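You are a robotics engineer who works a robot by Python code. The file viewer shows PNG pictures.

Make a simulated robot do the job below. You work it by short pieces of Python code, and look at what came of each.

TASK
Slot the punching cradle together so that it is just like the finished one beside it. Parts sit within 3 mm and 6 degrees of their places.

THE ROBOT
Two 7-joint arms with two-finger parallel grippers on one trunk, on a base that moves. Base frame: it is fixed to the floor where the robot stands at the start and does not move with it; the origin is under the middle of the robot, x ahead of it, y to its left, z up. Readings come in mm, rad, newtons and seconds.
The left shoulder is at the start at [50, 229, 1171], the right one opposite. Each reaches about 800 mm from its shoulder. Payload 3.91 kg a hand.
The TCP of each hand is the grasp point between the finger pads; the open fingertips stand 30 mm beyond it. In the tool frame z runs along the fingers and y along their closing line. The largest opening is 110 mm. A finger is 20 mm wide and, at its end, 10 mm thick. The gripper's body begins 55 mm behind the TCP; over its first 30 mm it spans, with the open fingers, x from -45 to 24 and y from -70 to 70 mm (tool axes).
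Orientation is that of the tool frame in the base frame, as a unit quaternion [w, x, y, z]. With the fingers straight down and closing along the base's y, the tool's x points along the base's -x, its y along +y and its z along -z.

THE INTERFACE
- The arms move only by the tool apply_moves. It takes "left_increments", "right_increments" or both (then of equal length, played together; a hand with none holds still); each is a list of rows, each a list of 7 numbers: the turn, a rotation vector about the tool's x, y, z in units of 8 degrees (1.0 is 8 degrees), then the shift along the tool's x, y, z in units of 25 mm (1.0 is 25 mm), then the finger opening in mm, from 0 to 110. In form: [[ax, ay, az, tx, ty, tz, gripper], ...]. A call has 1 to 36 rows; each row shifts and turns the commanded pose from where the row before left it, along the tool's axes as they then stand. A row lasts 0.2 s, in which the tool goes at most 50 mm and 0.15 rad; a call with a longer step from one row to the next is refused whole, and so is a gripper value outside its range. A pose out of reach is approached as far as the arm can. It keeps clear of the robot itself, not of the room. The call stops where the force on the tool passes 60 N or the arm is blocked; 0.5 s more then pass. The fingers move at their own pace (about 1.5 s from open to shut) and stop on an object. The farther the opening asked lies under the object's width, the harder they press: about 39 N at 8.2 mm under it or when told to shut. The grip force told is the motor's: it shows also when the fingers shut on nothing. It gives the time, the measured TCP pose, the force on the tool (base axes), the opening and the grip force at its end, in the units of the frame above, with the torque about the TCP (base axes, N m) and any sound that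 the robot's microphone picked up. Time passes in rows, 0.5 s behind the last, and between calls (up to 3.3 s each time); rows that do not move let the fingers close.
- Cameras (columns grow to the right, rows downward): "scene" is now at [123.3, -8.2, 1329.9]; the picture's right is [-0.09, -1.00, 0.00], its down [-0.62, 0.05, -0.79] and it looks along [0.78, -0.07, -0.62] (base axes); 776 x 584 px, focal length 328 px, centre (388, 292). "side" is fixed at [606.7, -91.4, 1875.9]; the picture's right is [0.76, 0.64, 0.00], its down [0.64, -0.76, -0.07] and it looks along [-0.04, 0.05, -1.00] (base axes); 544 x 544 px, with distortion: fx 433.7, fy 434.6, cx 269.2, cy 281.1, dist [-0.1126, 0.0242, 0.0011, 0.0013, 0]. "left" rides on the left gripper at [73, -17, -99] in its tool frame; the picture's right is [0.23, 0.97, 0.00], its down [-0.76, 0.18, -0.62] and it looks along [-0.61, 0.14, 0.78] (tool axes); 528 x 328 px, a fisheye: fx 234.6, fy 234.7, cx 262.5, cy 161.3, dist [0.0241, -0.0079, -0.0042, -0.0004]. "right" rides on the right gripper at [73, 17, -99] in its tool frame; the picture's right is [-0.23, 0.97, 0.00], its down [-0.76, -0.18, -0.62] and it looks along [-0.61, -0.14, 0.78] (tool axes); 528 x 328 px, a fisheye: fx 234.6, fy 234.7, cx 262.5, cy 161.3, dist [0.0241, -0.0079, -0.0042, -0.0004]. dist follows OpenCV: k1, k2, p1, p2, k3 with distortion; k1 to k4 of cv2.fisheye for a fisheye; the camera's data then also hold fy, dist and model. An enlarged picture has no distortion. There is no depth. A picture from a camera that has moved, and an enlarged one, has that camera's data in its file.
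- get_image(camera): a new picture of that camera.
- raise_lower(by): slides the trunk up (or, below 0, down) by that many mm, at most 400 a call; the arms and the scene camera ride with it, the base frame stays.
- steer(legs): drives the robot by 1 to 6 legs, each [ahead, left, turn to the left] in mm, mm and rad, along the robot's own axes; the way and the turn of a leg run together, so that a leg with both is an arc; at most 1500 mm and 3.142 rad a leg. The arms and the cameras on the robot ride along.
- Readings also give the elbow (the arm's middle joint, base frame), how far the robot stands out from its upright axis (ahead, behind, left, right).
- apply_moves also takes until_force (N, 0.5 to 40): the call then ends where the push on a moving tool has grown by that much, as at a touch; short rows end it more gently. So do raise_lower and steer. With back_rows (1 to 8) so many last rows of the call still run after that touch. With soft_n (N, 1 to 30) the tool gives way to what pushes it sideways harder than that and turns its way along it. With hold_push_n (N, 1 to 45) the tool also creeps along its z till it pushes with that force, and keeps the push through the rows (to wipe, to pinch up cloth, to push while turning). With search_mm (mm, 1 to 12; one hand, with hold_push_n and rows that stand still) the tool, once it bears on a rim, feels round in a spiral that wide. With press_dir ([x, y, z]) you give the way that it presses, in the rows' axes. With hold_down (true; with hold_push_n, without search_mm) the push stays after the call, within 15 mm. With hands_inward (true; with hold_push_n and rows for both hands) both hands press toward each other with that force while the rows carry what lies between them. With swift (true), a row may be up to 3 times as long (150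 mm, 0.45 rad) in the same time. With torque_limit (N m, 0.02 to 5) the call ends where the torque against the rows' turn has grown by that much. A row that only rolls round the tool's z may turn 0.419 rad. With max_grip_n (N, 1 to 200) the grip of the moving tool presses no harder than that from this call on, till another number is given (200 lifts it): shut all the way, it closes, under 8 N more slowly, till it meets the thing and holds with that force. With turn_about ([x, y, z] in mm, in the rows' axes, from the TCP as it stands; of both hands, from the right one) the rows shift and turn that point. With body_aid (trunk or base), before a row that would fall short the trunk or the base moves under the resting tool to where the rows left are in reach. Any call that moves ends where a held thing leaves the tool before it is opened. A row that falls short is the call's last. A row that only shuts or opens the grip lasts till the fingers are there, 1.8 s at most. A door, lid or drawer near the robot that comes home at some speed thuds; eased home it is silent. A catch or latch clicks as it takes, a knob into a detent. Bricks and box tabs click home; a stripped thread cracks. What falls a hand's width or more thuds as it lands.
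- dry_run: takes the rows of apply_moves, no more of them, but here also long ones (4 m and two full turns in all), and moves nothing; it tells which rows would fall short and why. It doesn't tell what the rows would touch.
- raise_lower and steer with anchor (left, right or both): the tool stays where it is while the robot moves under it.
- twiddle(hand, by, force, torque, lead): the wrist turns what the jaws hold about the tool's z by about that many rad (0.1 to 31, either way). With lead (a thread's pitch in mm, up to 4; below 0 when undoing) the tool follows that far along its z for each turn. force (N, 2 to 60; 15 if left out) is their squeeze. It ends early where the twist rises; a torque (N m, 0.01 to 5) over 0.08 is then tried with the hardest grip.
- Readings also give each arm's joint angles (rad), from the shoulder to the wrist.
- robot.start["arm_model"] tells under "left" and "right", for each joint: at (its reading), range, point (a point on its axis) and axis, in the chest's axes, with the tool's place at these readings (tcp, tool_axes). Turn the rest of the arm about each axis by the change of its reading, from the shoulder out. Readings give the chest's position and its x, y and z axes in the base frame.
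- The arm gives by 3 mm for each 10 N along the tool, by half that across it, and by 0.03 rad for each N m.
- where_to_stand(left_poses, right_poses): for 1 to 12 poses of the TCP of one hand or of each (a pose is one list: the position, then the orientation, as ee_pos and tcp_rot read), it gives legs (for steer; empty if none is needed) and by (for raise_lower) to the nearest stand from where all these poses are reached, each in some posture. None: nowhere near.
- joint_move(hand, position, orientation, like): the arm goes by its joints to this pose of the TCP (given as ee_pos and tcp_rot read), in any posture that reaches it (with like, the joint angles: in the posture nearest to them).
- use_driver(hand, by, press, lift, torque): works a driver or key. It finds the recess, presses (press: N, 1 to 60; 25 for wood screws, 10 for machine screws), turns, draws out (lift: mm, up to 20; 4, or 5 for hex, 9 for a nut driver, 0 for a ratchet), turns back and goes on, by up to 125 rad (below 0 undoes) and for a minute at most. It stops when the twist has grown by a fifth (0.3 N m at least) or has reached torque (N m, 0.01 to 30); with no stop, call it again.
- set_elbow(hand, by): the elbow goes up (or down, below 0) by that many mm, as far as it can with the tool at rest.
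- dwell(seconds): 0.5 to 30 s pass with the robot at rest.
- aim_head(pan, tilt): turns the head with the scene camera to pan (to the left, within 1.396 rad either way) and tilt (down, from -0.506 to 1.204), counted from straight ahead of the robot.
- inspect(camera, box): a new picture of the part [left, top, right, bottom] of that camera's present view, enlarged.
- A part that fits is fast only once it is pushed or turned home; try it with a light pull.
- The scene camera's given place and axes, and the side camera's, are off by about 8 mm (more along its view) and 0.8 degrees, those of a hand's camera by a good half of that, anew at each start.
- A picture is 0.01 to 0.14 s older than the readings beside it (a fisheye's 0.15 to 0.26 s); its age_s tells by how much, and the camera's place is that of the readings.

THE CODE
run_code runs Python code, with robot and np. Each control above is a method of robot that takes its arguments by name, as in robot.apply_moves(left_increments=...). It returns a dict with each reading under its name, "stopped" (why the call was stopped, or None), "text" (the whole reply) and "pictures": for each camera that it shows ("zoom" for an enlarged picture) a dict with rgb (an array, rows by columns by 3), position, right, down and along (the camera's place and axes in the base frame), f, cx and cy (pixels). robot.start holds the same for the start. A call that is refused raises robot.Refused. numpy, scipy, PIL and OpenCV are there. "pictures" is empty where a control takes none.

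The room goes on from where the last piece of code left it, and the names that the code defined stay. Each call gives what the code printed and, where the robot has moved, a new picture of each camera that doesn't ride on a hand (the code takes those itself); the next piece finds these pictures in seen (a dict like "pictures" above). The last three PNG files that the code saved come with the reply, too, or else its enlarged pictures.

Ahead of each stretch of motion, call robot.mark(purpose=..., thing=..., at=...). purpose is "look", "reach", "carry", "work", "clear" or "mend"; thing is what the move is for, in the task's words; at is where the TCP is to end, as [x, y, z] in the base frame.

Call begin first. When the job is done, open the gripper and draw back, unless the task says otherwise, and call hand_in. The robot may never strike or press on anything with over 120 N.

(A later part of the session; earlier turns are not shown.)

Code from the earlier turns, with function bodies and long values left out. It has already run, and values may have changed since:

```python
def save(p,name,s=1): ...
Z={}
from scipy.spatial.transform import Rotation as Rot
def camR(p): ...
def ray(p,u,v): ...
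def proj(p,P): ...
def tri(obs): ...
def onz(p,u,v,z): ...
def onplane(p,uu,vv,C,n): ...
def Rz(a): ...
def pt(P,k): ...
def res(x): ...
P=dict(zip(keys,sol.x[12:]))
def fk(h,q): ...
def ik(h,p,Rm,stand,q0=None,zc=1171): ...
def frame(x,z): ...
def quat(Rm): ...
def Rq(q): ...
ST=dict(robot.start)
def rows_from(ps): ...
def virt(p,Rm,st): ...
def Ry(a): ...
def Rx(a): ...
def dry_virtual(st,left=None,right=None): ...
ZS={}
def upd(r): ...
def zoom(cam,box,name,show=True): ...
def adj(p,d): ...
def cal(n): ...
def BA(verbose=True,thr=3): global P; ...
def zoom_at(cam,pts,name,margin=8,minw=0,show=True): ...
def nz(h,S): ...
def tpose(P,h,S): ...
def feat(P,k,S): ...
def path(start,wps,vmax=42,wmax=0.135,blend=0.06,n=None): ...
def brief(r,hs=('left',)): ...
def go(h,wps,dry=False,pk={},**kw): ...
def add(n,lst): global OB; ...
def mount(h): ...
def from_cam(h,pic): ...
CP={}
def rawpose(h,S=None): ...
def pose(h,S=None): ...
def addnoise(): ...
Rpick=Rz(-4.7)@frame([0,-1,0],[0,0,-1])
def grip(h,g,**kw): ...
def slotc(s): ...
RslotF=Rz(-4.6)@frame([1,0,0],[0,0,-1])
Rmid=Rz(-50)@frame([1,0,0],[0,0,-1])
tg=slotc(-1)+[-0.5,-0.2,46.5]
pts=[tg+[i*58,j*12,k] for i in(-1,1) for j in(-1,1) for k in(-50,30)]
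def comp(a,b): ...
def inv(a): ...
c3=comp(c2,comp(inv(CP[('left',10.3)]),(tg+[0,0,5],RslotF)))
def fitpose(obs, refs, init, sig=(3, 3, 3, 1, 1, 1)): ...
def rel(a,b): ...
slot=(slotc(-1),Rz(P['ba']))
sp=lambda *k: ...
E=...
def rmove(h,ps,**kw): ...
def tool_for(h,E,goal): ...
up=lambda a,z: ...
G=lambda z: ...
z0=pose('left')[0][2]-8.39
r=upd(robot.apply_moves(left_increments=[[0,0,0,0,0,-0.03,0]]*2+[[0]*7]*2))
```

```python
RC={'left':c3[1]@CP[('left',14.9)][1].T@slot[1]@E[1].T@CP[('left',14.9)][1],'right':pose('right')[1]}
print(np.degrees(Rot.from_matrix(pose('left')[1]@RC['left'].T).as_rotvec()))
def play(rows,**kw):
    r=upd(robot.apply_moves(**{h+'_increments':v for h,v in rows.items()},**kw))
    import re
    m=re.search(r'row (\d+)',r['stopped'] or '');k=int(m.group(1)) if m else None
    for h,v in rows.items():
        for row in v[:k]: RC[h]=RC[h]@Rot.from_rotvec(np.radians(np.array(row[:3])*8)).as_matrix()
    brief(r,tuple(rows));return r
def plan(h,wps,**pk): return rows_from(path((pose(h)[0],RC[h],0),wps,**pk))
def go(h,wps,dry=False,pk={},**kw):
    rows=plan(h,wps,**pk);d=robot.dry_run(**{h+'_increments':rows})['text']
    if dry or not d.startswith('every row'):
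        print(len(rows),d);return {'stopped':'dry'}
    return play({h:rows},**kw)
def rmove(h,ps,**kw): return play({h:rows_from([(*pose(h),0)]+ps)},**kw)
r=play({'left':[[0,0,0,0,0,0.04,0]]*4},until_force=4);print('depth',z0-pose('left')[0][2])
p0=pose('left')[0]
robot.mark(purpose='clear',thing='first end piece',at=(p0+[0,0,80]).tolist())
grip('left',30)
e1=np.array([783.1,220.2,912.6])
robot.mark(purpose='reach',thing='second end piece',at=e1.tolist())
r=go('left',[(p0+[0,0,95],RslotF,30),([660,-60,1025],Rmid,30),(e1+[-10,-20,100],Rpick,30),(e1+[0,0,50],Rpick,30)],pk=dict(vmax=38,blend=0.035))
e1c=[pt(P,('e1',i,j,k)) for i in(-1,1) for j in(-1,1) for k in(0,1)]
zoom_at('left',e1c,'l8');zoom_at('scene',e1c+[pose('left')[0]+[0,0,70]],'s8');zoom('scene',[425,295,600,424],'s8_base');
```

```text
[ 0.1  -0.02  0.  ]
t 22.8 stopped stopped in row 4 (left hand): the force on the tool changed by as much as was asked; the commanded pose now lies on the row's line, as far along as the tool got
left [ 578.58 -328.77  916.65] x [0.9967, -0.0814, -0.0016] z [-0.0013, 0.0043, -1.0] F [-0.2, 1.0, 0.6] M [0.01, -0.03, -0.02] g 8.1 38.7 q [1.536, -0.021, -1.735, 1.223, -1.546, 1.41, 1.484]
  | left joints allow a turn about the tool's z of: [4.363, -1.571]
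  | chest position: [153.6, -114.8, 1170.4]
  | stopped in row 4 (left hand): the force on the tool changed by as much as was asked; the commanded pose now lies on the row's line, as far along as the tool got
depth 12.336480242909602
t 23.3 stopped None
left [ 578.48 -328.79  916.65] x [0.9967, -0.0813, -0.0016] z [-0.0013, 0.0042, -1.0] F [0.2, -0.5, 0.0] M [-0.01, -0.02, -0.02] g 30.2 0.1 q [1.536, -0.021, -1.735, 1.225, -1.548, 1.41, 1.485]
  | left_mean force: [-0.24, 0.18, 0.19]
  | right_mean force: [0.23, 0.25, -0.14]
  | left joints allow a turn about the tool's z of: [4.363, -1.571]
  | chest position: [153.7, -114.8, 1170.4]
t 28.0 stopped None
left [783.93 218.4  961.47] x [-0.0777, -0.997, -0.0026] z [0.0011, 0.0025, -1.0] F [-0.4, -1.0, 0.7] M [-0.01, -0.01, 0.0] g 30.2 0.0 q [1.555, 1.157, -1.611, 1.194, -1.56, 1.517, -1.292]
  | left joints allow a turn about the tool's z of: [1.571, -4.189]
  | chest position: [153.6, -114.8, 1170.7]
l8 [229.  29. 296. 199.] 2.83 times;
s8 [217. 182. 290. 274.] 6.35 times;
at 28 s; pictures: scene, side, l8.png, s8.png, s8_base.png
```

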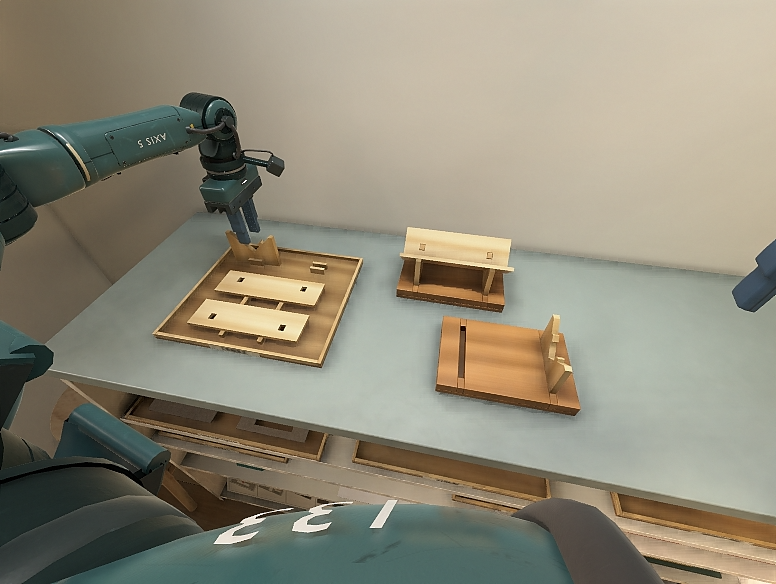

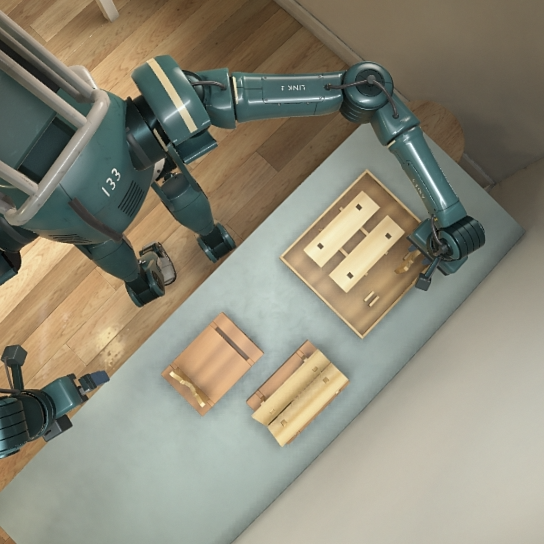

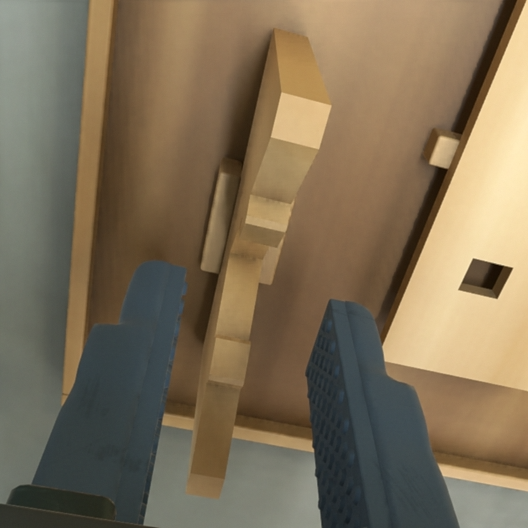

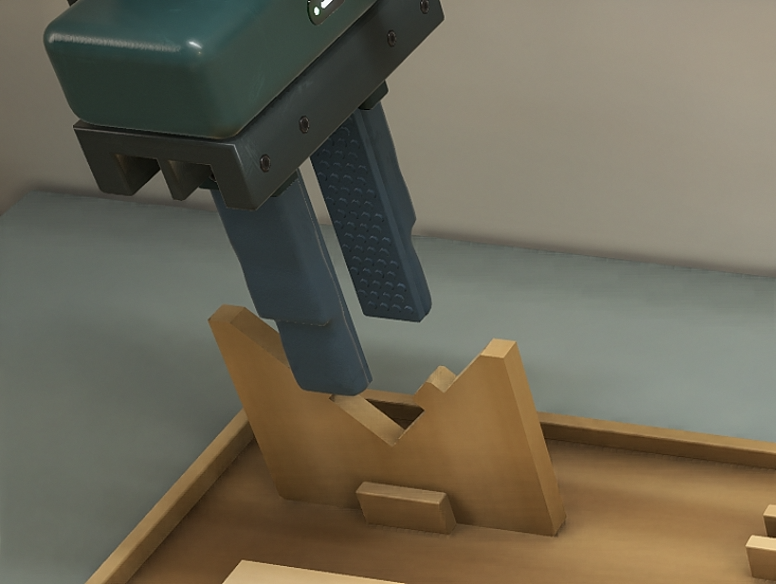

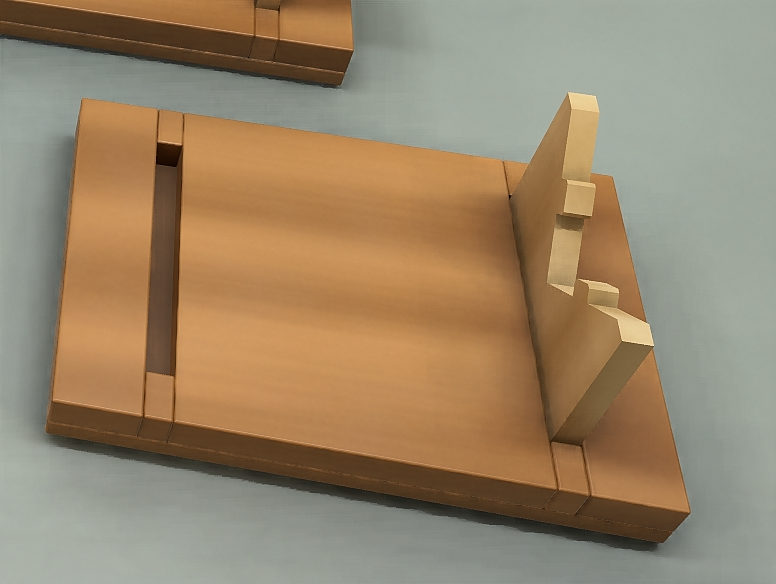

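```python
S8=ZS['s8'][1]
E1=fitpose({'l8':[([4.5,-50,72],281,92),([-4.5,-50,72],332,105),([4.5,50,72],186,494),([-4.5,50,72],220,499),([4.5,-50,1],273,29),([-4.5,-50,1],307,37)],
's8':[([-4.5,50,72],207,319),([-4.5,-50,72],503,358),([4.5,-50,72],516,341),([-4.5,-50,1],556,537),([-4.5,50,1],279,497)]},
{'s8':[(feat(P,('scr','left',2,1),S8),265,163),(feat(P,('scr','left',1,1),S8),305,124),(feat(P,('scr','left',-1,1),S8),392,38),(feat(P,('tip','left',-1,1),S8),420,321)],
'l8':[(feat(P,('tip','left',1,1),S8),329,299),(feat(P,('tip','left',1,-1),S8),306,372),(feat(P,('tip','left',-1,1),S8),185,268)]},(np.array([P['e1x'],P['e1y'],P['ez']]),Rz(P['ta'])))
print(E1[0])
for k,u,v in[(('base',1,1),81,97),(('base',-1,1),51,400),(('base',-1,-1),691,513)]: print(proj(cal('s8_base'),pt(P,k))[0]-[u,v])
```

```text
l8 ref err [[0.1, 0.6], [-0.5, -2.3], [1.8, 0.7]]
s8 ref err [[5.1, -0.9], [4.1, -0.3], [4.6, -0.6], [4.5, -0.7]]
delta [ 1.71 -0.49 -1.19  0.13 -0.1   0.19] sd [0.25 0.18 0.25 0.14 0.21 0.15] 
res [0.4, 0.1, -1.0, 0.1, 0.5, -0.4, -0.1, 0.1, 0.6, -0.6, 0.2, 0.7, 0.6, 1.6, 0.5, -0.0, 0.1, 0.4, -1.1, -3.5, -0.0, -1.5]
[784.87 219.98 864.51]
[ 0.86 -0.28]
[ 0.25 -0.43]
[-0.55 -0.85]
at 28 s; pictures: none, as the robot has not moved
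```

```python
r=go('left',[([784.5,220.0,911.6],Rpick,24)],pk=dict(vmax=18))
assert r['stopped'] is None
grip('left',0)
assert 6<ST['left_grip_width']<10
inhand=comp(inv(pose('left')),(E1[0],Rz(P['ta']-90)));print(inhand[0])
tg=slotc(1)+[-1.8,-0.6,46.8]
robot.mark(purpose='carry',thing='second end piece',at=(tg-[0,0,13]).tolist())
p0=pose('left')[0]
r=go('left',[(p0+[0,0,60],Rpick,0),([650,0,985],Rmid,0),(tg+[5,40,35],RslotF,0),(tg+[0,0,20],RslotF,0),(tg+[0,0,6],RslotF,0)],pk=dict(vmax=32,blend=0.03))
pts=[tg+[i*58,j*12,k] for i in(-1,1) for j in(-1,1) for k in(-50,30)]
p=zoom_at('left',[tg+[50,0,-45]],'l9',minw=90);zoom_at('scene',pts,'s9');zoom_at('right',pts,'r9');
```

```text
t 29.3 stopped None
left [784.26 221.31 911.69] x [-0.0858, -0.9963, -0.0037] z [-0.0007, 0.0038, -1.0] F [0.4, 0.0, -0.2] M [0.01, 0.0, 0.01] g 24.1 0.0 q [1.492, 1.136, -1.684, 1.155, -1.529, 1.389, -1.319]
  | left joints allow a turn about the tool's z of: [1.571, -4.189]
  | chest position: [153.8, -114.8, 1170.1]
t 30.1 stopped None
left [783.06 220.8  912.17] x [-0.0754, -0.9971, -0.0038] z [0.001, 0.0038, -1.0] F [0.1, -1.3, 0.7] M [-0.02, -0.02, 0.03] g 8.3 39.1 q [1.492, 1.136, -1.684, 1.155, -1.531, 1.389, -1.311]
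  | left_mean force: [0.06, -0.18, 0.09]
  | right_mean force: [-0.09, 0.15, -0.07]
  | left joints allow a turn about the tool's z of: [1.571, -4.189]
  | chest position: [153.7, -114.8, 1170.1]
[ 0.86 -1.84 47.66]
t 34.6 stopped None
left [ 592.51 -199.23  933.48] x [0.9969, -0.0784, 0.001] z [0.0007, -0.0031, -1.0] F [-0.1, -0.2, -0.1] M [-0.01, -0.02, -0.03] g 8.3 39.0 q [1.546, 0.421, -1.682, 1.709, -1.611, 1.452, 1.532]
  | left joints allow a turn about the tool's z of: [4.538, -1.396]
  | chest position: [153.7, -114.8, 1170.0]
l9 [225.   3. 315.  93.] 4.44 times;
s9 [446. 282. 492. 393.] 5.26 times;
r9 [381.  22. 446. 117.] 3.33 times;
at 35 s; pictures: scene, side, l9.png, s9.png, r9.png
```

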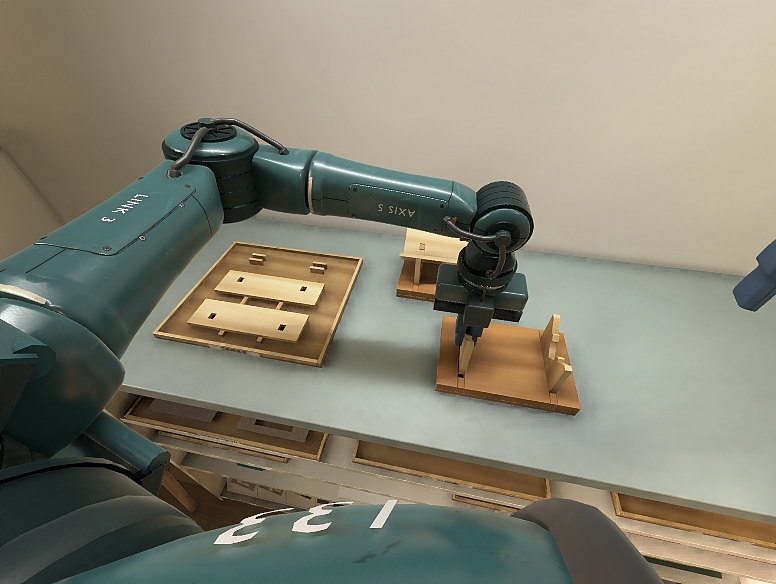

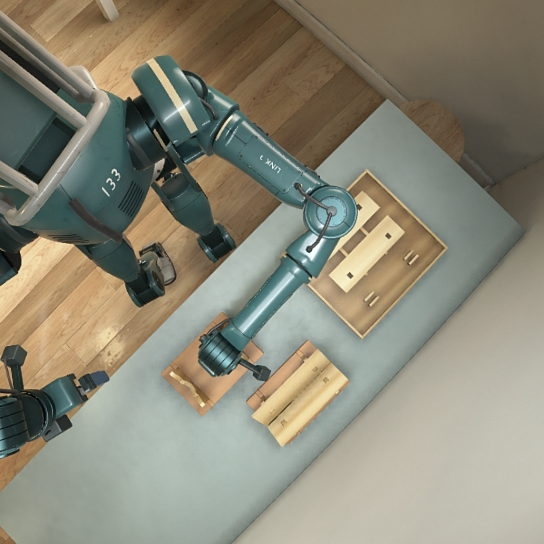

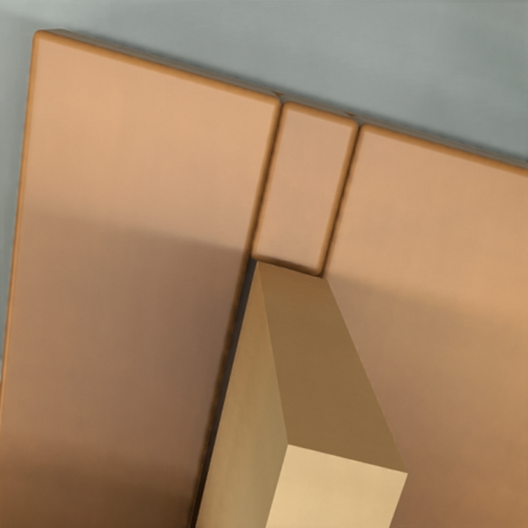

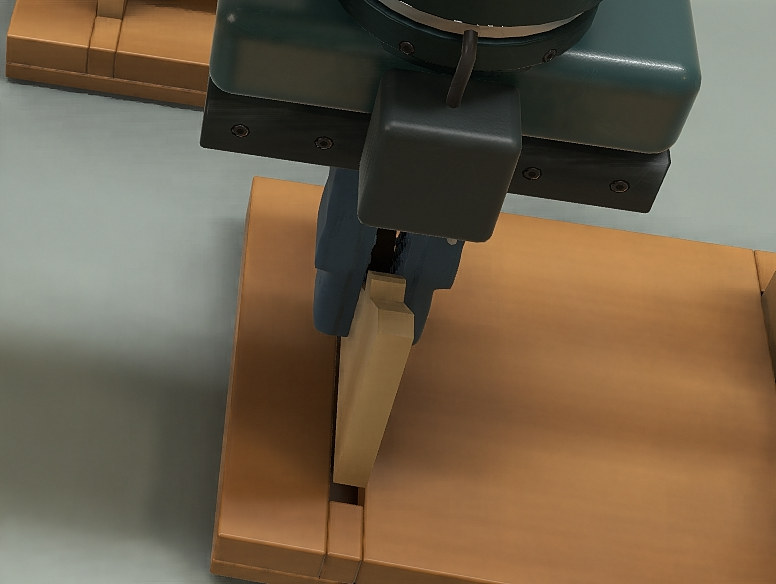

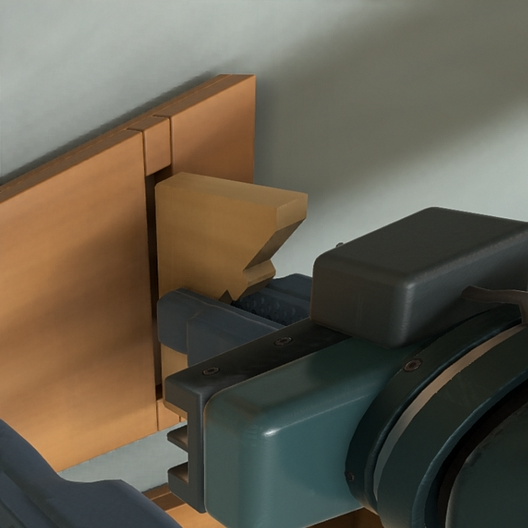

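```python
slot=(slotc(1),Rz(P['ba']));init=comp(pose('left'),inhand);print('predicted',rel(init,slot))
E=fitpose({'l9':[([50,4.5,1],257,261),([50,-4.5,1],327,279),([50,4.5,72],288,444),([50,-4.5,72],408,474)],
's9':[([-50,4.5,72],376,333),([-50,-4.5,72],414,338),([-50,4.5,1],333,482),([-50,-4.5,1],368,486)],
'r9':[([-50,-4.5,1],156,183),([-50,4.5,1],181,172),([-50,-4.5,72],277,207),([-50,4.5,72],308,193),([50,-4.5,1],163,405)]},
{'l9':[(sp(1,1,1),250,257),(sp(1,1,-1),323,277)],'s9':[(sp(1,-1,1),329,501),(sp(1,-1,-1),364,506),(pt(P,('base',1,1)),253,176)],'r9':[(sp(1,-1,-1),145,177),(sp(1,-1,1),172,164),(sp(1,1,-1),156,401)]},init)
print('measured',rel(E,slot))
```

```text
predicted (array([1.55, 1.6 , 3.42]), array([-0.21, -0.27, -0.29]))
l9 ref err [[-0.4, 10.5], [-1.6, 10.0]]
s9 ref err [[-0.0, -1.7], [-0.2, -0.7], [1.2, -1.6]]
r9 ref err [[3.6, -1.8], [2.8, -1.6], [3.6, -1.9]]
delta [-0.27 -1.61  1.56 -0.03  0.48  0.08] sd [0.11 0.12 0.26 0.1  0.09 0.11] 
res [0.6, -0.5, -0.6, 0.6, 0.3, 0.4, -0.4, 0.2, -0.5, -2.3, -2.2, -1.6, -0.0, 0.6, -2.6, 2.2, -0.5, 0.5, -1.0, -0.4, -0.7, 1.8, -0.7, 1.7, 0.7, 1.1]
measured (array([ 1.41, -0.02,  4.99]), array([-0.28,  0.2 , -0.21]))
at 35 s; pictures: none, as the robot has not moved
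```

```python
z0=pose('left')[0][2]-4.99
r=rmove('left',[G(4),G(2),G(0),G(-2),G(-5),G(-8),G(-11),G(-13),G(-14.5),G(-16),G(-17.5)],until_force=8)
d=z0-pose('left')[0][2];print('depth',d)
if d>10.5:
    robot.mark(purpose='work',thing='second end piece',at=pose('left')[0].tolist())
    r=play({'left':[[0,0,0,0,0,0.06,0]]*6},until_force=15);print('depth',z0-pose('left')[0][2])
zoom('left',[225,3,315,93],'l10');zoom('scene',[446,282,492,393],'s10');
```

```text
t 36.5 stopped stopped in row 7 (left hand): the force on the tool changed by as much as was asked; the commanded pose now lies on the row's line, as far along as the tool got
left [ 590.98 -199.87  926.61] x [0.9971, -0.0755, 0.0058] z [0.0061, 0.0037, -1.0] F [-0.5, -0.7, -0.7] M [-0.01, -0.01, -0.06] g 8.3 39.0 q [1.536, 0.417, -1.691, 1.712, -1.628, 1.445, 1.545]
  | left joints allow a turn about the tool's z of: [4.538, -1.396]
  | chest position: [153.8, -114.8, 1169.9]
  | stopped in row 7 (left hand): the force on the tool changed by as much as was asked; the commanded pose now lies on the row's line, as far along as the tool got
depth 1.8839389793236023
at 37 s; pictures: scene, side, l10.png, s10.png
```

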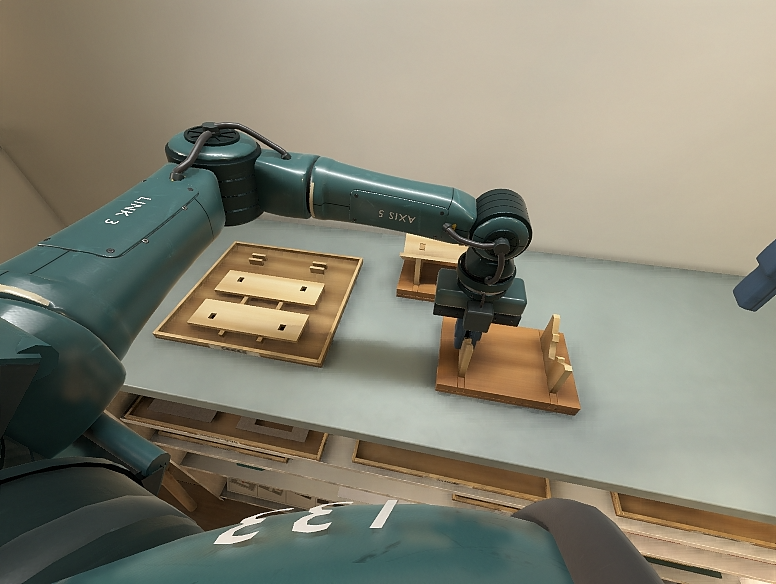

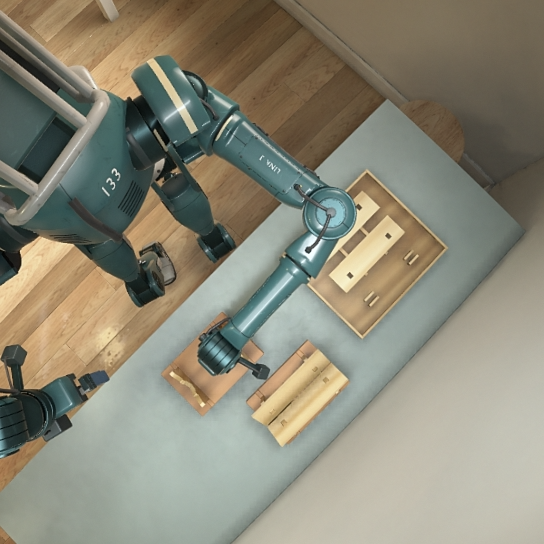

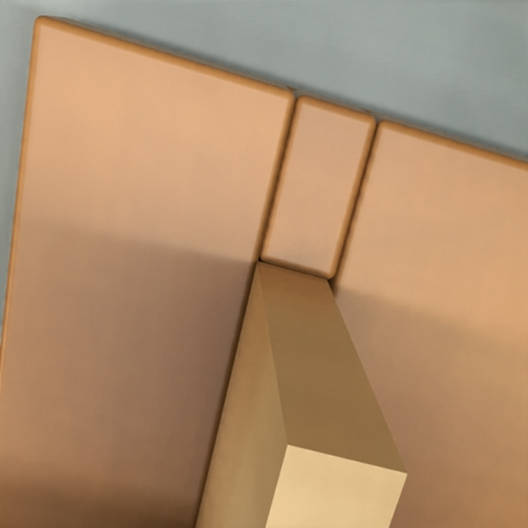

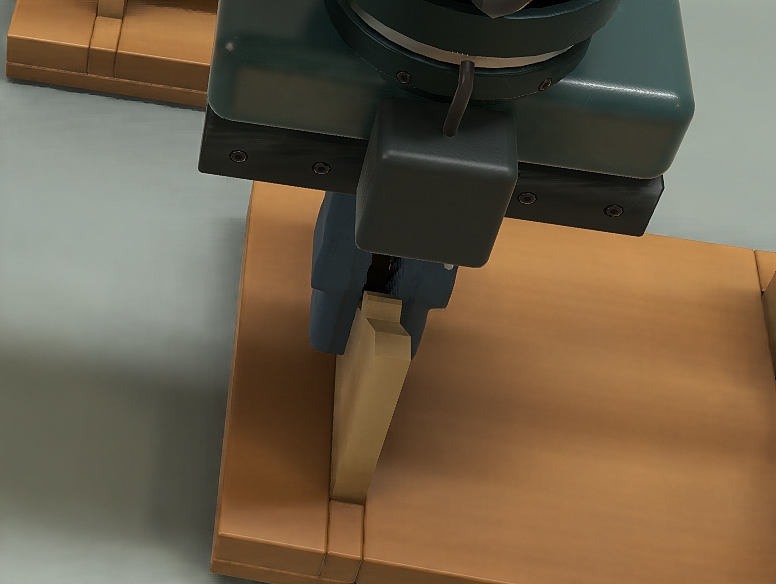

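```python
zoom_at('left',[sp(1,1,0)],'l11',minw=36);zoom_at('scene',[sp(1,-1,0)],'s11',minw=40);zoom_at('right',[sp(1,-1,0),sp(1,1,0)],'r11',margin=6);
```

```text
l11 [258.  26. 294.  62.] 8.40 times;
s11 [441. 358. 481. 398.] 14.60 times
r11 [393.  31. 415.  93.] 5.64 times;
at 37 s; pictures: l11.png, s11.png, r11.png
```

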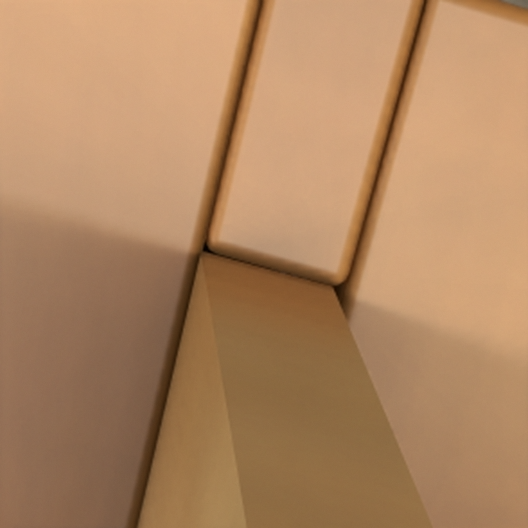

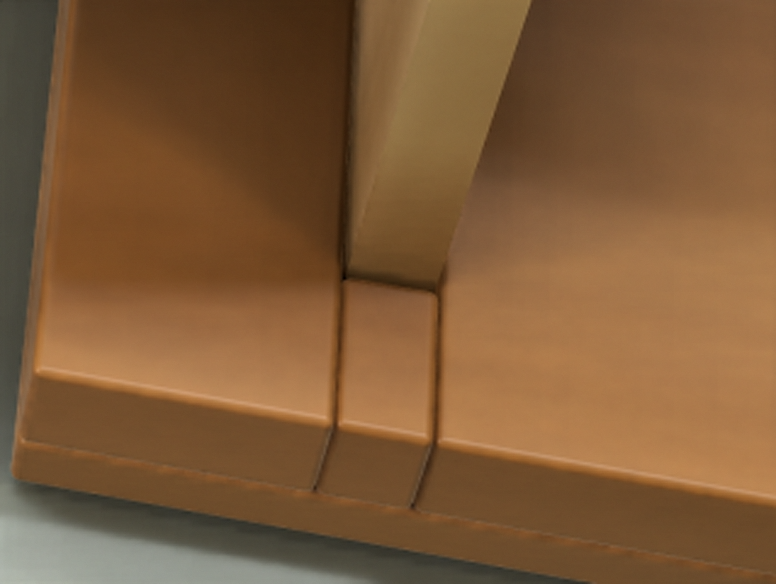

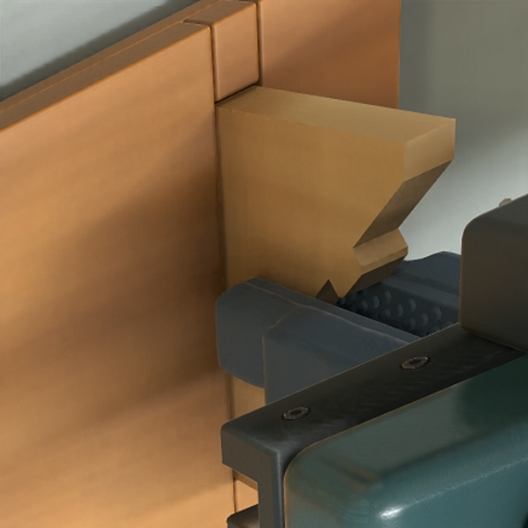

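```python
r=play({'left':[[0,0,0.35/8,-0.2/25,0.3/25,0,0],[0,0,0,0,0,0.02,0]]+[[0,0,0,0,0,0.08,0]]*8},until_force=8)
d=z0-pose('left')[0][2];print('depth',d)
if d>10.5:
    robot.mark(purpose='work',thing='second end piece',at=pose('left')[0].tolist())
    r=play({'left':[[0,0,0,0,0,0.06,0]]*6},until_force=15);print('depth',z0-pose('left')[0][2])
zoom_at('left',[sp(1,1,0)],'l12',minw=50);zoom_at('scene',[sp(1,-1,0)],'s12',minw=70);zoom_at('right',[sp(1,-1,0),sp(1,1,0)],'r12',margin=6);
```

```text
t 39.2 stopped stopped in row 10 (left hand): the force on the tool changed by as much as was asked; the commanded pose now lies on the row's line, as far along as the tool got
left [ 589.9  -198.83  915.64] x [0.9962, -0.0868, 0.0003] z [0.0005, 0.0026, -1.0] F [0.1, 1.8, 0.9] M [-0.01, 0.0, 0.04] g 8.3 39.5 q [1.517, 0.414, -1.7, 1.7, -1.641, 1.431, 1.527]
  | left joints allow a turn about the tool's z of: [4.538, -1.396]
  | chest position: [153.6, -114.8, 1169.9]
  | stopped in row 10 (left hand): the force on the tool changed by as much as was asked; the commanded pose now lies on the row's line, as far along as the tool got
depth 12.857659740800841
t 41.0 stopped stopped in row 6 (left hand): the force on the tool changed by as much as was asked; the commanded pose now lies on the row's line, as far along as the tool got
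left [ 589.88 -198.88  915.65] x [0.9963, -0.0865, 0.0001] z [0.0003, 0.0024, -1.0] F [-0.2, 0.2, 0.8] M [0.01, 0.03, 0.03] g 8.3 39.0 q [1.515, 0.414, -1.698, 1.7, -1.642, 1.431, 1.527]
  | left joints allow a turn about the tool's z of: [4.538, -1.396]
  | chest position: [153.5, -114.7, 1169.8]
  | stopped in row 6 (left hand): the force on the tool changed by as much as was asked; the commanded pose now lies on the row's line, as far along as the tool got
depth 12.84113772961166
l12 [253.  21. 303.  71.] 8.08 times;
s12 [426. 342. 496. 412.] 8.34 times;
r12 [393.  31. 415.  93.] 5.64 times;
at 41 s; pictures: scene, side, l12.png, s12.png, r12.png
```

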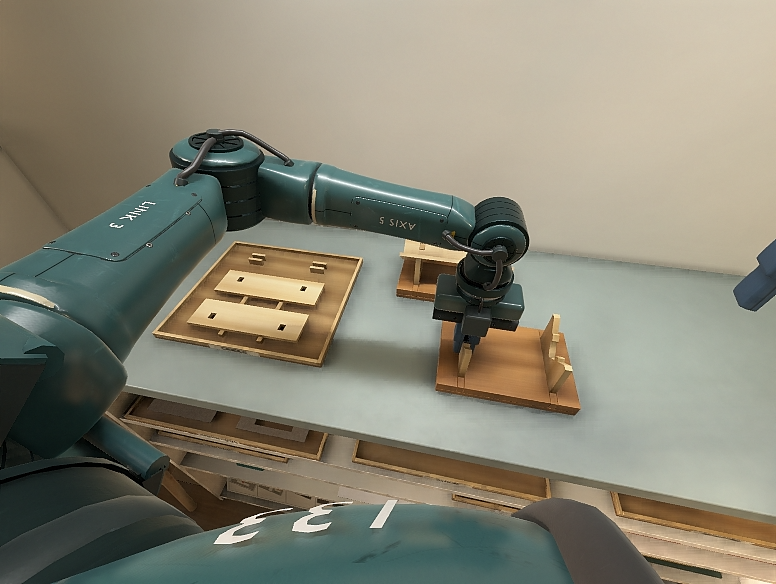

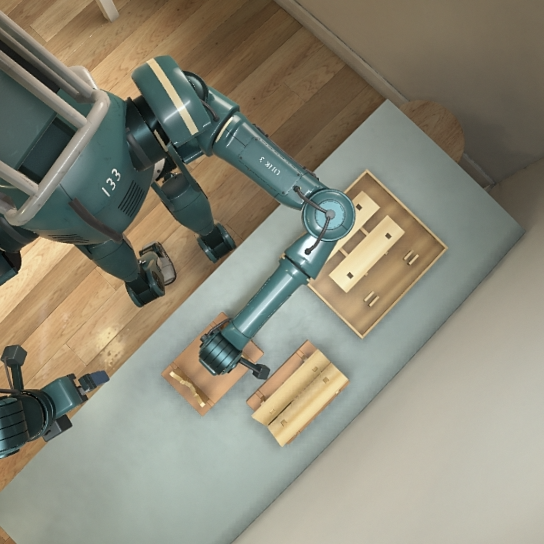

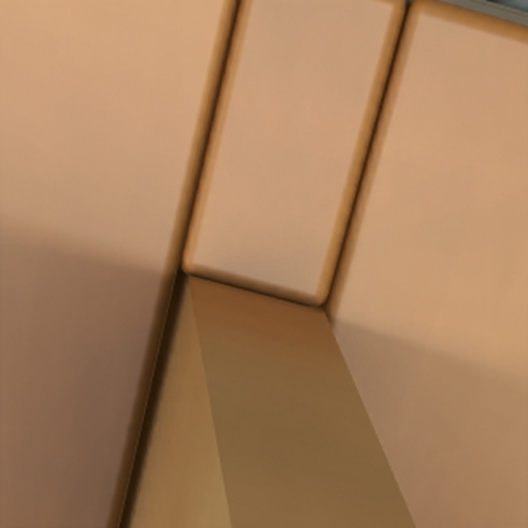

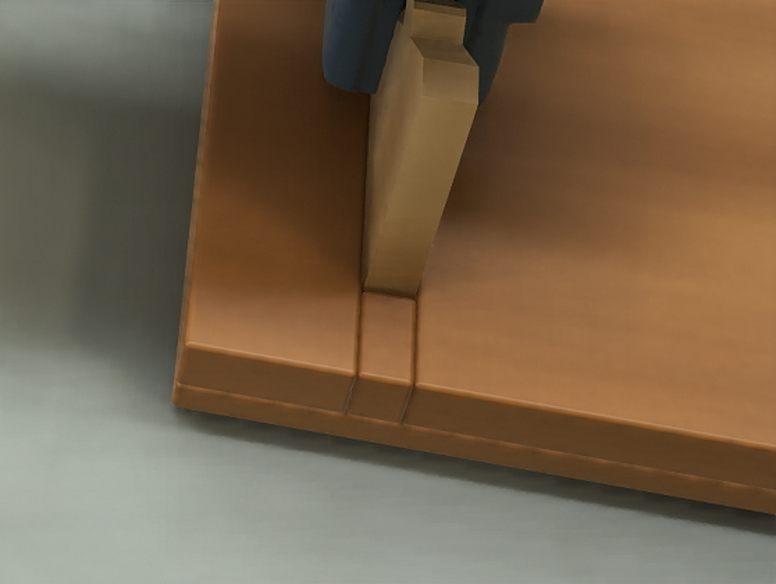

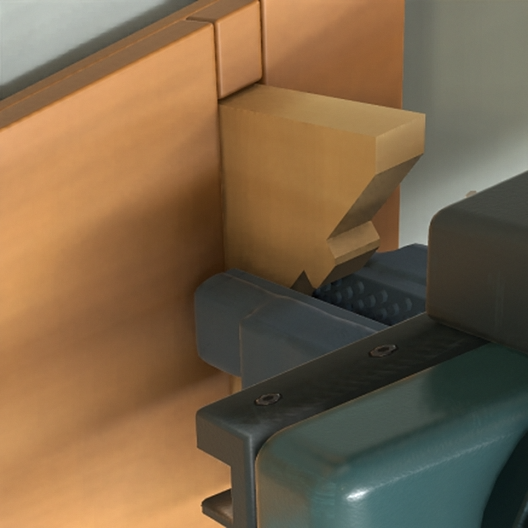

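```python
print(np.degrees(Rot.from_matrix(pose('left')[1]@RC['left'].T).as_rotvec()))
p0=pose('left')[0]
robot.mark(purpose='clear',thing='second end piece',at=(p0+[0,0,80]).tolist())
grip('left',30)
T=Rz(-4.65)
g1=np.array([P['p1x'],P['p1y'],899.5])+T@[0,8,0]
robot.mark(purpose='reach',thing='first board',at=g1.tolist())
r=go('left',[(p0+[0,0,90],RslotF,30),([600,-40,1005],Rmid,70),(g1+[0,-10,75],Rpick,70),(g1+[0,0,22],Rpick,70)],pk=dict(vmax=38,blend=0.04))
p1c=[pt(P,('p1',i,j,0)) for i in(-1,1) for j in(-1,1)]
zoom_at('left',p1c,'l13');zoom_at('scene',p1c+[pose('left')[0]+[0,0,70]],'s13');zoom('scene',[425,285,600,424],'s13_base');
zoom('side',[153,303,273,423],'o13_base',show=False);zoom('right',[301,13,441,140],'r13_base',show=False);
```

```text
[-0.12  0.21 -0.22]
t 41.8 stopped None
left [ 590.95 -200.09  915.03] x [0.9963, -0.0855, -0.0025] z [-0.0022, 0.0031, -1.0] F [0.5, 1.0, 0.0] M [-0.02, 0.0, -0.04] g 30.2 0.1 q [1.513, 0.414, -1.7, 1.698, -1.642, 1.429, 1.527]
  | left_mean force: [-0.52, 0.14, 0.47]
  | right_mean force: [-0.23, -0.22, 0.03]
  | left joints allow a turn about the tool's z of: [4.538, -1.396]
  | chest position: [153.7, -114.8, 1170.0]
t 45.9 stopped None
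left [614.04 174.58 923.47] x [-0.0775, -0.997, 0.0049] z [-0.0017, -0.0048, -1.0] F [0.5, -0.2, -0.2] M [0.02, 0.01, -0.02] g 70.2 0.2 q [1.447, 1.553, -1.637, 2.023, -1.655, 1.4, -0.852]
  | left joints allow a turn about the tool's z of: [2.094, -3.84]
  | chest position: [153.7, -114.8, 1170.6]
l13 [194.   0. 353. 217.] 2.02 times;
s13 [179. 262. 317. 349.] 5.62 times;
at 46 s; pictures: scene, side, l13.png, s13.png, s13_base.png
```

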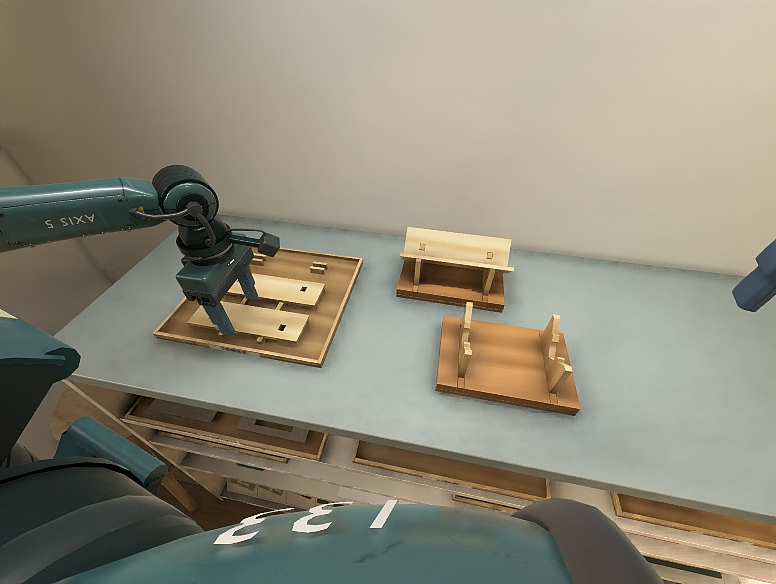

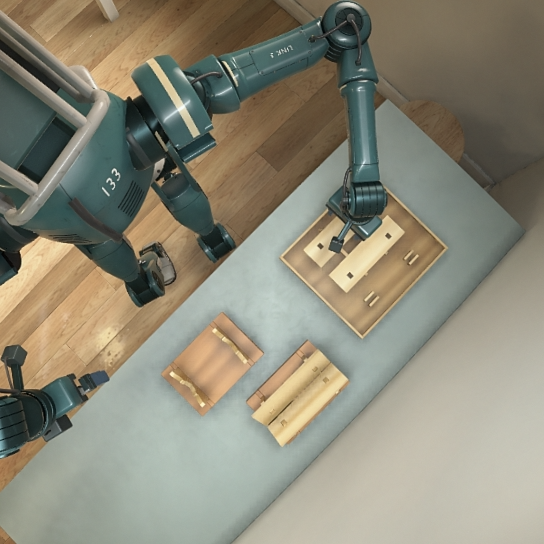

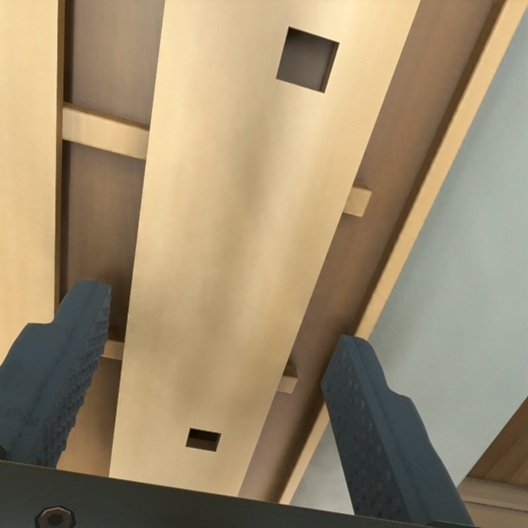

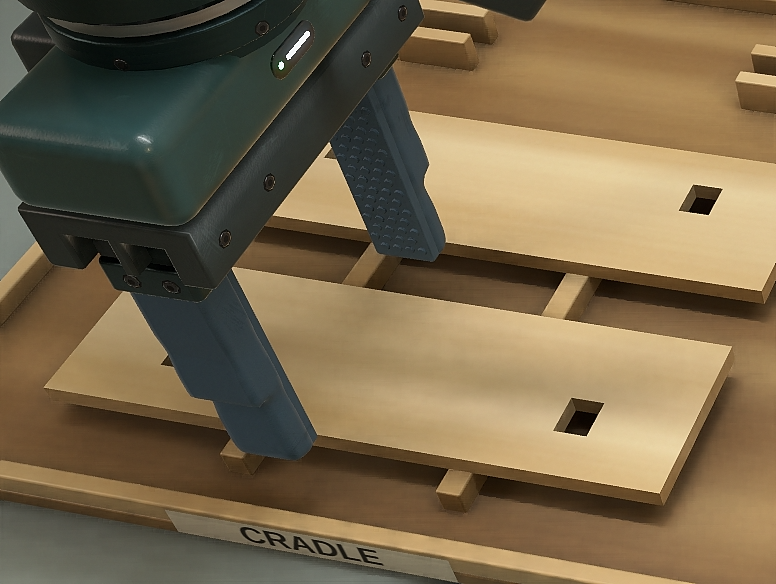

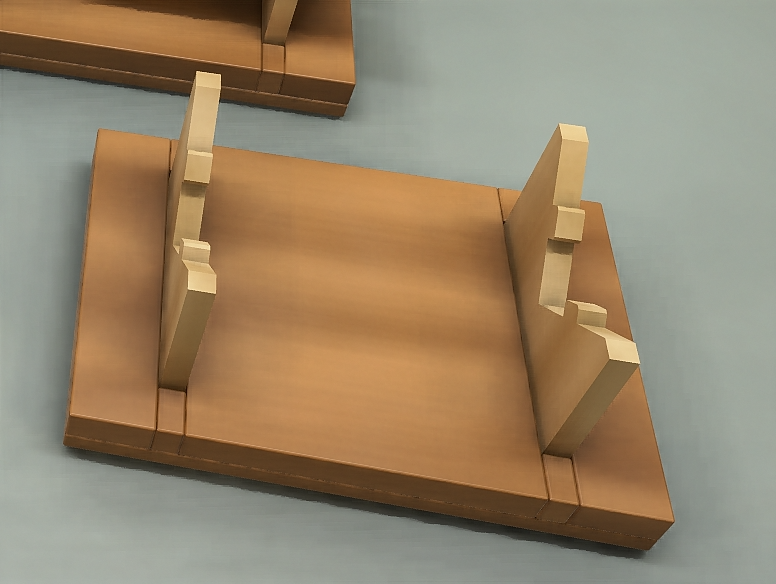

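```python
# board frame: origin mid of top face, +x toward the upper edge, holes at x=-7
HC=lambda sy,i,j,z=0:[-7+i*6.5,sy*65+j*5.25,z]
BC=lambda i,j,z=0:[i*29,j*100,z]
S=ZS['s13'][1]
B1=fitpose({'l13':[(HC(-1,1,-1),289,26),(HC(-1,-1,-1),340,42),(HC(-1,1,1),275,78),(HC(-1,-1,1),325,94),(HC(1,1,-1),190,427),(HC(1,-1,-1),222,433),(HC(1,1,1),185,447),(HC(1,-1,1),216,452)],
's13':[(BC(1,-1),731,347),(BC(-1,-1),662,494),(BC(-1,1),44,387),(HC(-1,1,1),571,398),(HC(-1,1,-1),604,403),(HC(-1,-1,1),554,431),(HC(-1,-1,-1),587,436)]},
{'s13':[(feat(P,('scr','left',2,1),S),225,239),(feat(P,('scr','left',1,1),S),270,182),(feat(P,('scr','left',-1,1),S),366,58),(feat(P,('tip','left',-1,1),S),433,262)],
'l13':[(feat(P,('tip','left',1,1),S),341,335),(feat(P,('tip','left',1,-1),S),321,385),(feat(P,('tip','left',-1,1),S),111,286)]},(np.array([P['p1x'],P['p1y'],P['pz']]),Rz(P['p1a'])))
print(B1[0],rel(pose('left'),B1))
save(Z['o13_base'],'o13.png');save(Z['r13_base'],'r13.png')
```

```text
l13 ref err [[0.1, 0.6], [-0.8, -1.3], [0.1, -0.3]]
s13 ref err [[1.5, -0.4], [0.8, 0.5], [2.6, 0.9], [3.2, -0.6]]
delta [ 0.01 -1.01 -0.46 -0.17  0.32 -0.04] sd [0.14 0.13 0.3  0.2  0.65 0.12] 
res [0.0, 0.6, 0.1, 1.0, 1.2, 0.6, -0.2, -0.7, -0.2, 1.8, -0.8, 1.5, 0.2, 0.4, -0.3, 0.8, 2.1, -0.4, -1.2, -0.9, 0.8, 2.4, 1.9, 0.2, 1.2, 0.5, 0.5, -0.1, 0.3, 0.3]
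[616.06 165.9  879.53] (array([-2.95,  8.34, 43.95]), array([-127.44,  126.97,   -0.35]))
at 46 s; pictures: o13.png, r13.png
```

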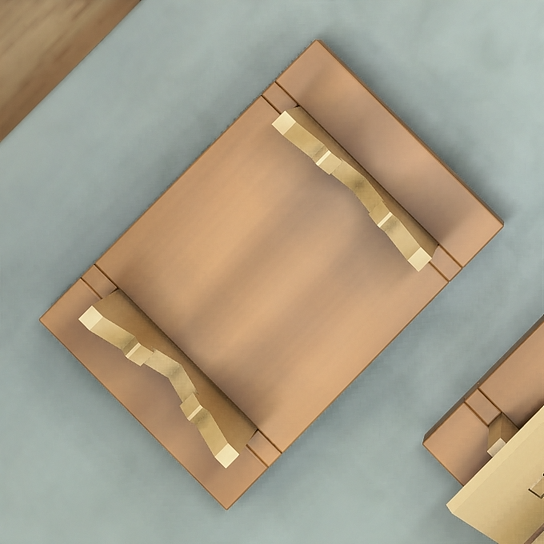

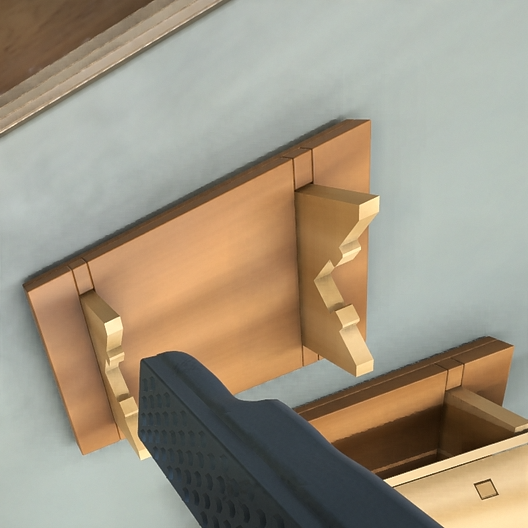

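```python
bp=lambda i,j:pt(P,('base',i,j))
refs={'s13_base':[(bp(1,1),98,128),(bp(-1,1),69,414),(bp(-1,-1),675,521)],'o13_base':[(bp(1,1),504,224),(bp(1,-1),226,509),(bp(-1,-1),39,320),(bp(-1,1),317,39)],'r13_base':[(bp(-1,-1),26,291),(bp(-1,1),371,119),(bp(1,-1),83,455)]}
EL=fitpose({'s13_base':[([50,4.5,72],196,71),([50,-4.5,72],221,74),([-50,4.5,72],187,290),([-50,-4.5,72],216,294)],'o13_base':[([-50,4.5,72],285,110),([-50,-4.5,72],271,124),([50,4.5,72],432,258),([50,-4.5,72],418,272)],'r13_base':[([-50,4.5,72],380,195),([-50,-4.5,72],359,204),([50,-4.5,72],357,377),([50,4.5,72],374,371)]},refs,up((slotc(1),Rz(P['ba'])),-13))
ER=fitpose({'s13_base':[([50,4.5,72],559,123),([50,-4.5,72],586,127),([-50,4.5,72],609,358),([-50,-4.5,72],640,363)],'o13_base':[([-50,4.5,72],92,305),([-50,-4.5,72],78,319),([50,4.5,72],239,454),([50,-4.5,72],225,468)],'r13_base':[([-50,4.5,72],120,316),([-50,-4.5,72],104,323),([50,-4.5,72],139,460)]},refs,up((slotc(-1),Rz(P['ba'])),-13))
Bs=(np.array([P['bx'],P['by'],P['bz']]),Rz(P['ba']));print(rel(EL,Bs),rel(ER,Bs))
g1=B1[0]+T@[0,8,20]
r=go('left',[(g1+[0,0,14],Rpick,70),(g1,Rpick,70)],pk=dict(vmax=12))
assert r['stopped'] is None
grip('left',0)
zoom_at('left',p1c,'l14');zoom_at('scene',p1c+[pose('left')[0]+[0,0,70]],'s14');
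```

```text
s13_base ref err [[0.0, -0.3], [0.0, 0.7], [-0.1, 0.4]]
o13_base ref err [[-0.5, 1.6], [0.2, 1.0], [-0.7, -0.7], [-1.5, -0.2]]
r13_base ref err [[3.0, 0.2], [1.9, -1.4], [1.7, -0.9]]
delta [ 0.62 -0.46 -0.13 -0.03 -0.22 -0.21] sd [0.55 1.15 0.42 0.91 0.39 0.19] 
res [0.3, -1.3, -0.4, -0.8, 0.3, -1.2, -0.6, -0.5, -0.5, -0.3, 0.2, -1.0, -0.6, -0.5, 0.2, -1.0, -1.4, -0.2, -0.5, 0.1, -1.1, -0.7, -1.3, -1.2]
s13_base ref err [[0.0, -0.3], [0.0, 0.7], [-0.1, 0.4]]
o13_base ref err [[-0.5, 1.6], [0.2, 1.0], [-0.7, -0.7], [-1.5, -0.2]]
r13_base ref err [[3.0, 0.2], [1.9, -1.4], [1.7, -0.9]]
delta [-0.13 -0.65 -0.66  0.01  0.26 -0.27] sd [0.49 1.14 0.4  0.89 0.32 0.19] 
res [0.4, 0.0, -0.6, -0.2, 0.3, -0.2, -0.3, -0.2, -0.2, -0.4, 0.3, -0.9, -0.3, 0.4, 0.2, 0.1, -0.8, -0.1, -0.5, 0.2, 0.2, -0.5]
(array([  0.65,  64.59, -13.13]), array([-0.01, -0.22, -0.21])) (array([ -0.08, -65.66, -13.66]), array([-0.01,  0.26, -0.27]))
t 47.2 stopped None
left [617.74 174.73 897.13] x [-0.0779, -0.997, 0.0021] z [0.001, -0.0022, -1.0] F [0.6, -0.3, 0.0] M [0.01, -0.03, 0.02] g 70.2 0.0 q [1.396, 1.524, -1.669, 1.99, -1.689, 1.325, -0.846]
  | left joints allow a turn about the tool's z of: [2.094, -3.84]
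  | chest position: [153.7, -114.8, 1170.6]
t 48.3 stopped None
left [617.41 174.2  897.3 ] x [-0.0858, -0.9963, 0.0015] z [-0.0002, -0.0014, -1.0] F [0.5, 0.2, 1.0] M [-0.02, -0.02, -0.01] g 56.8 38.8 q [1.396, 1.524, -1.667, 1.99, -1.689, 1.325, -0.855]
  | left_mean force: [-0.33, 0.19, -0.1]
  | right_mean force: [0.13, 0.09, 0.16]
  | left joints allow a turn about the tool's z of: [2.094, -3.84]
  | chest position: [153.7, -114.8, 1170.6]
l14 [194.   0. 376. 240.] 1.77 times;
s14 [179. 273. 317. 349.] 5.62 times;
at 48 s; pictures: scene, side, l14.png, s14.png
```

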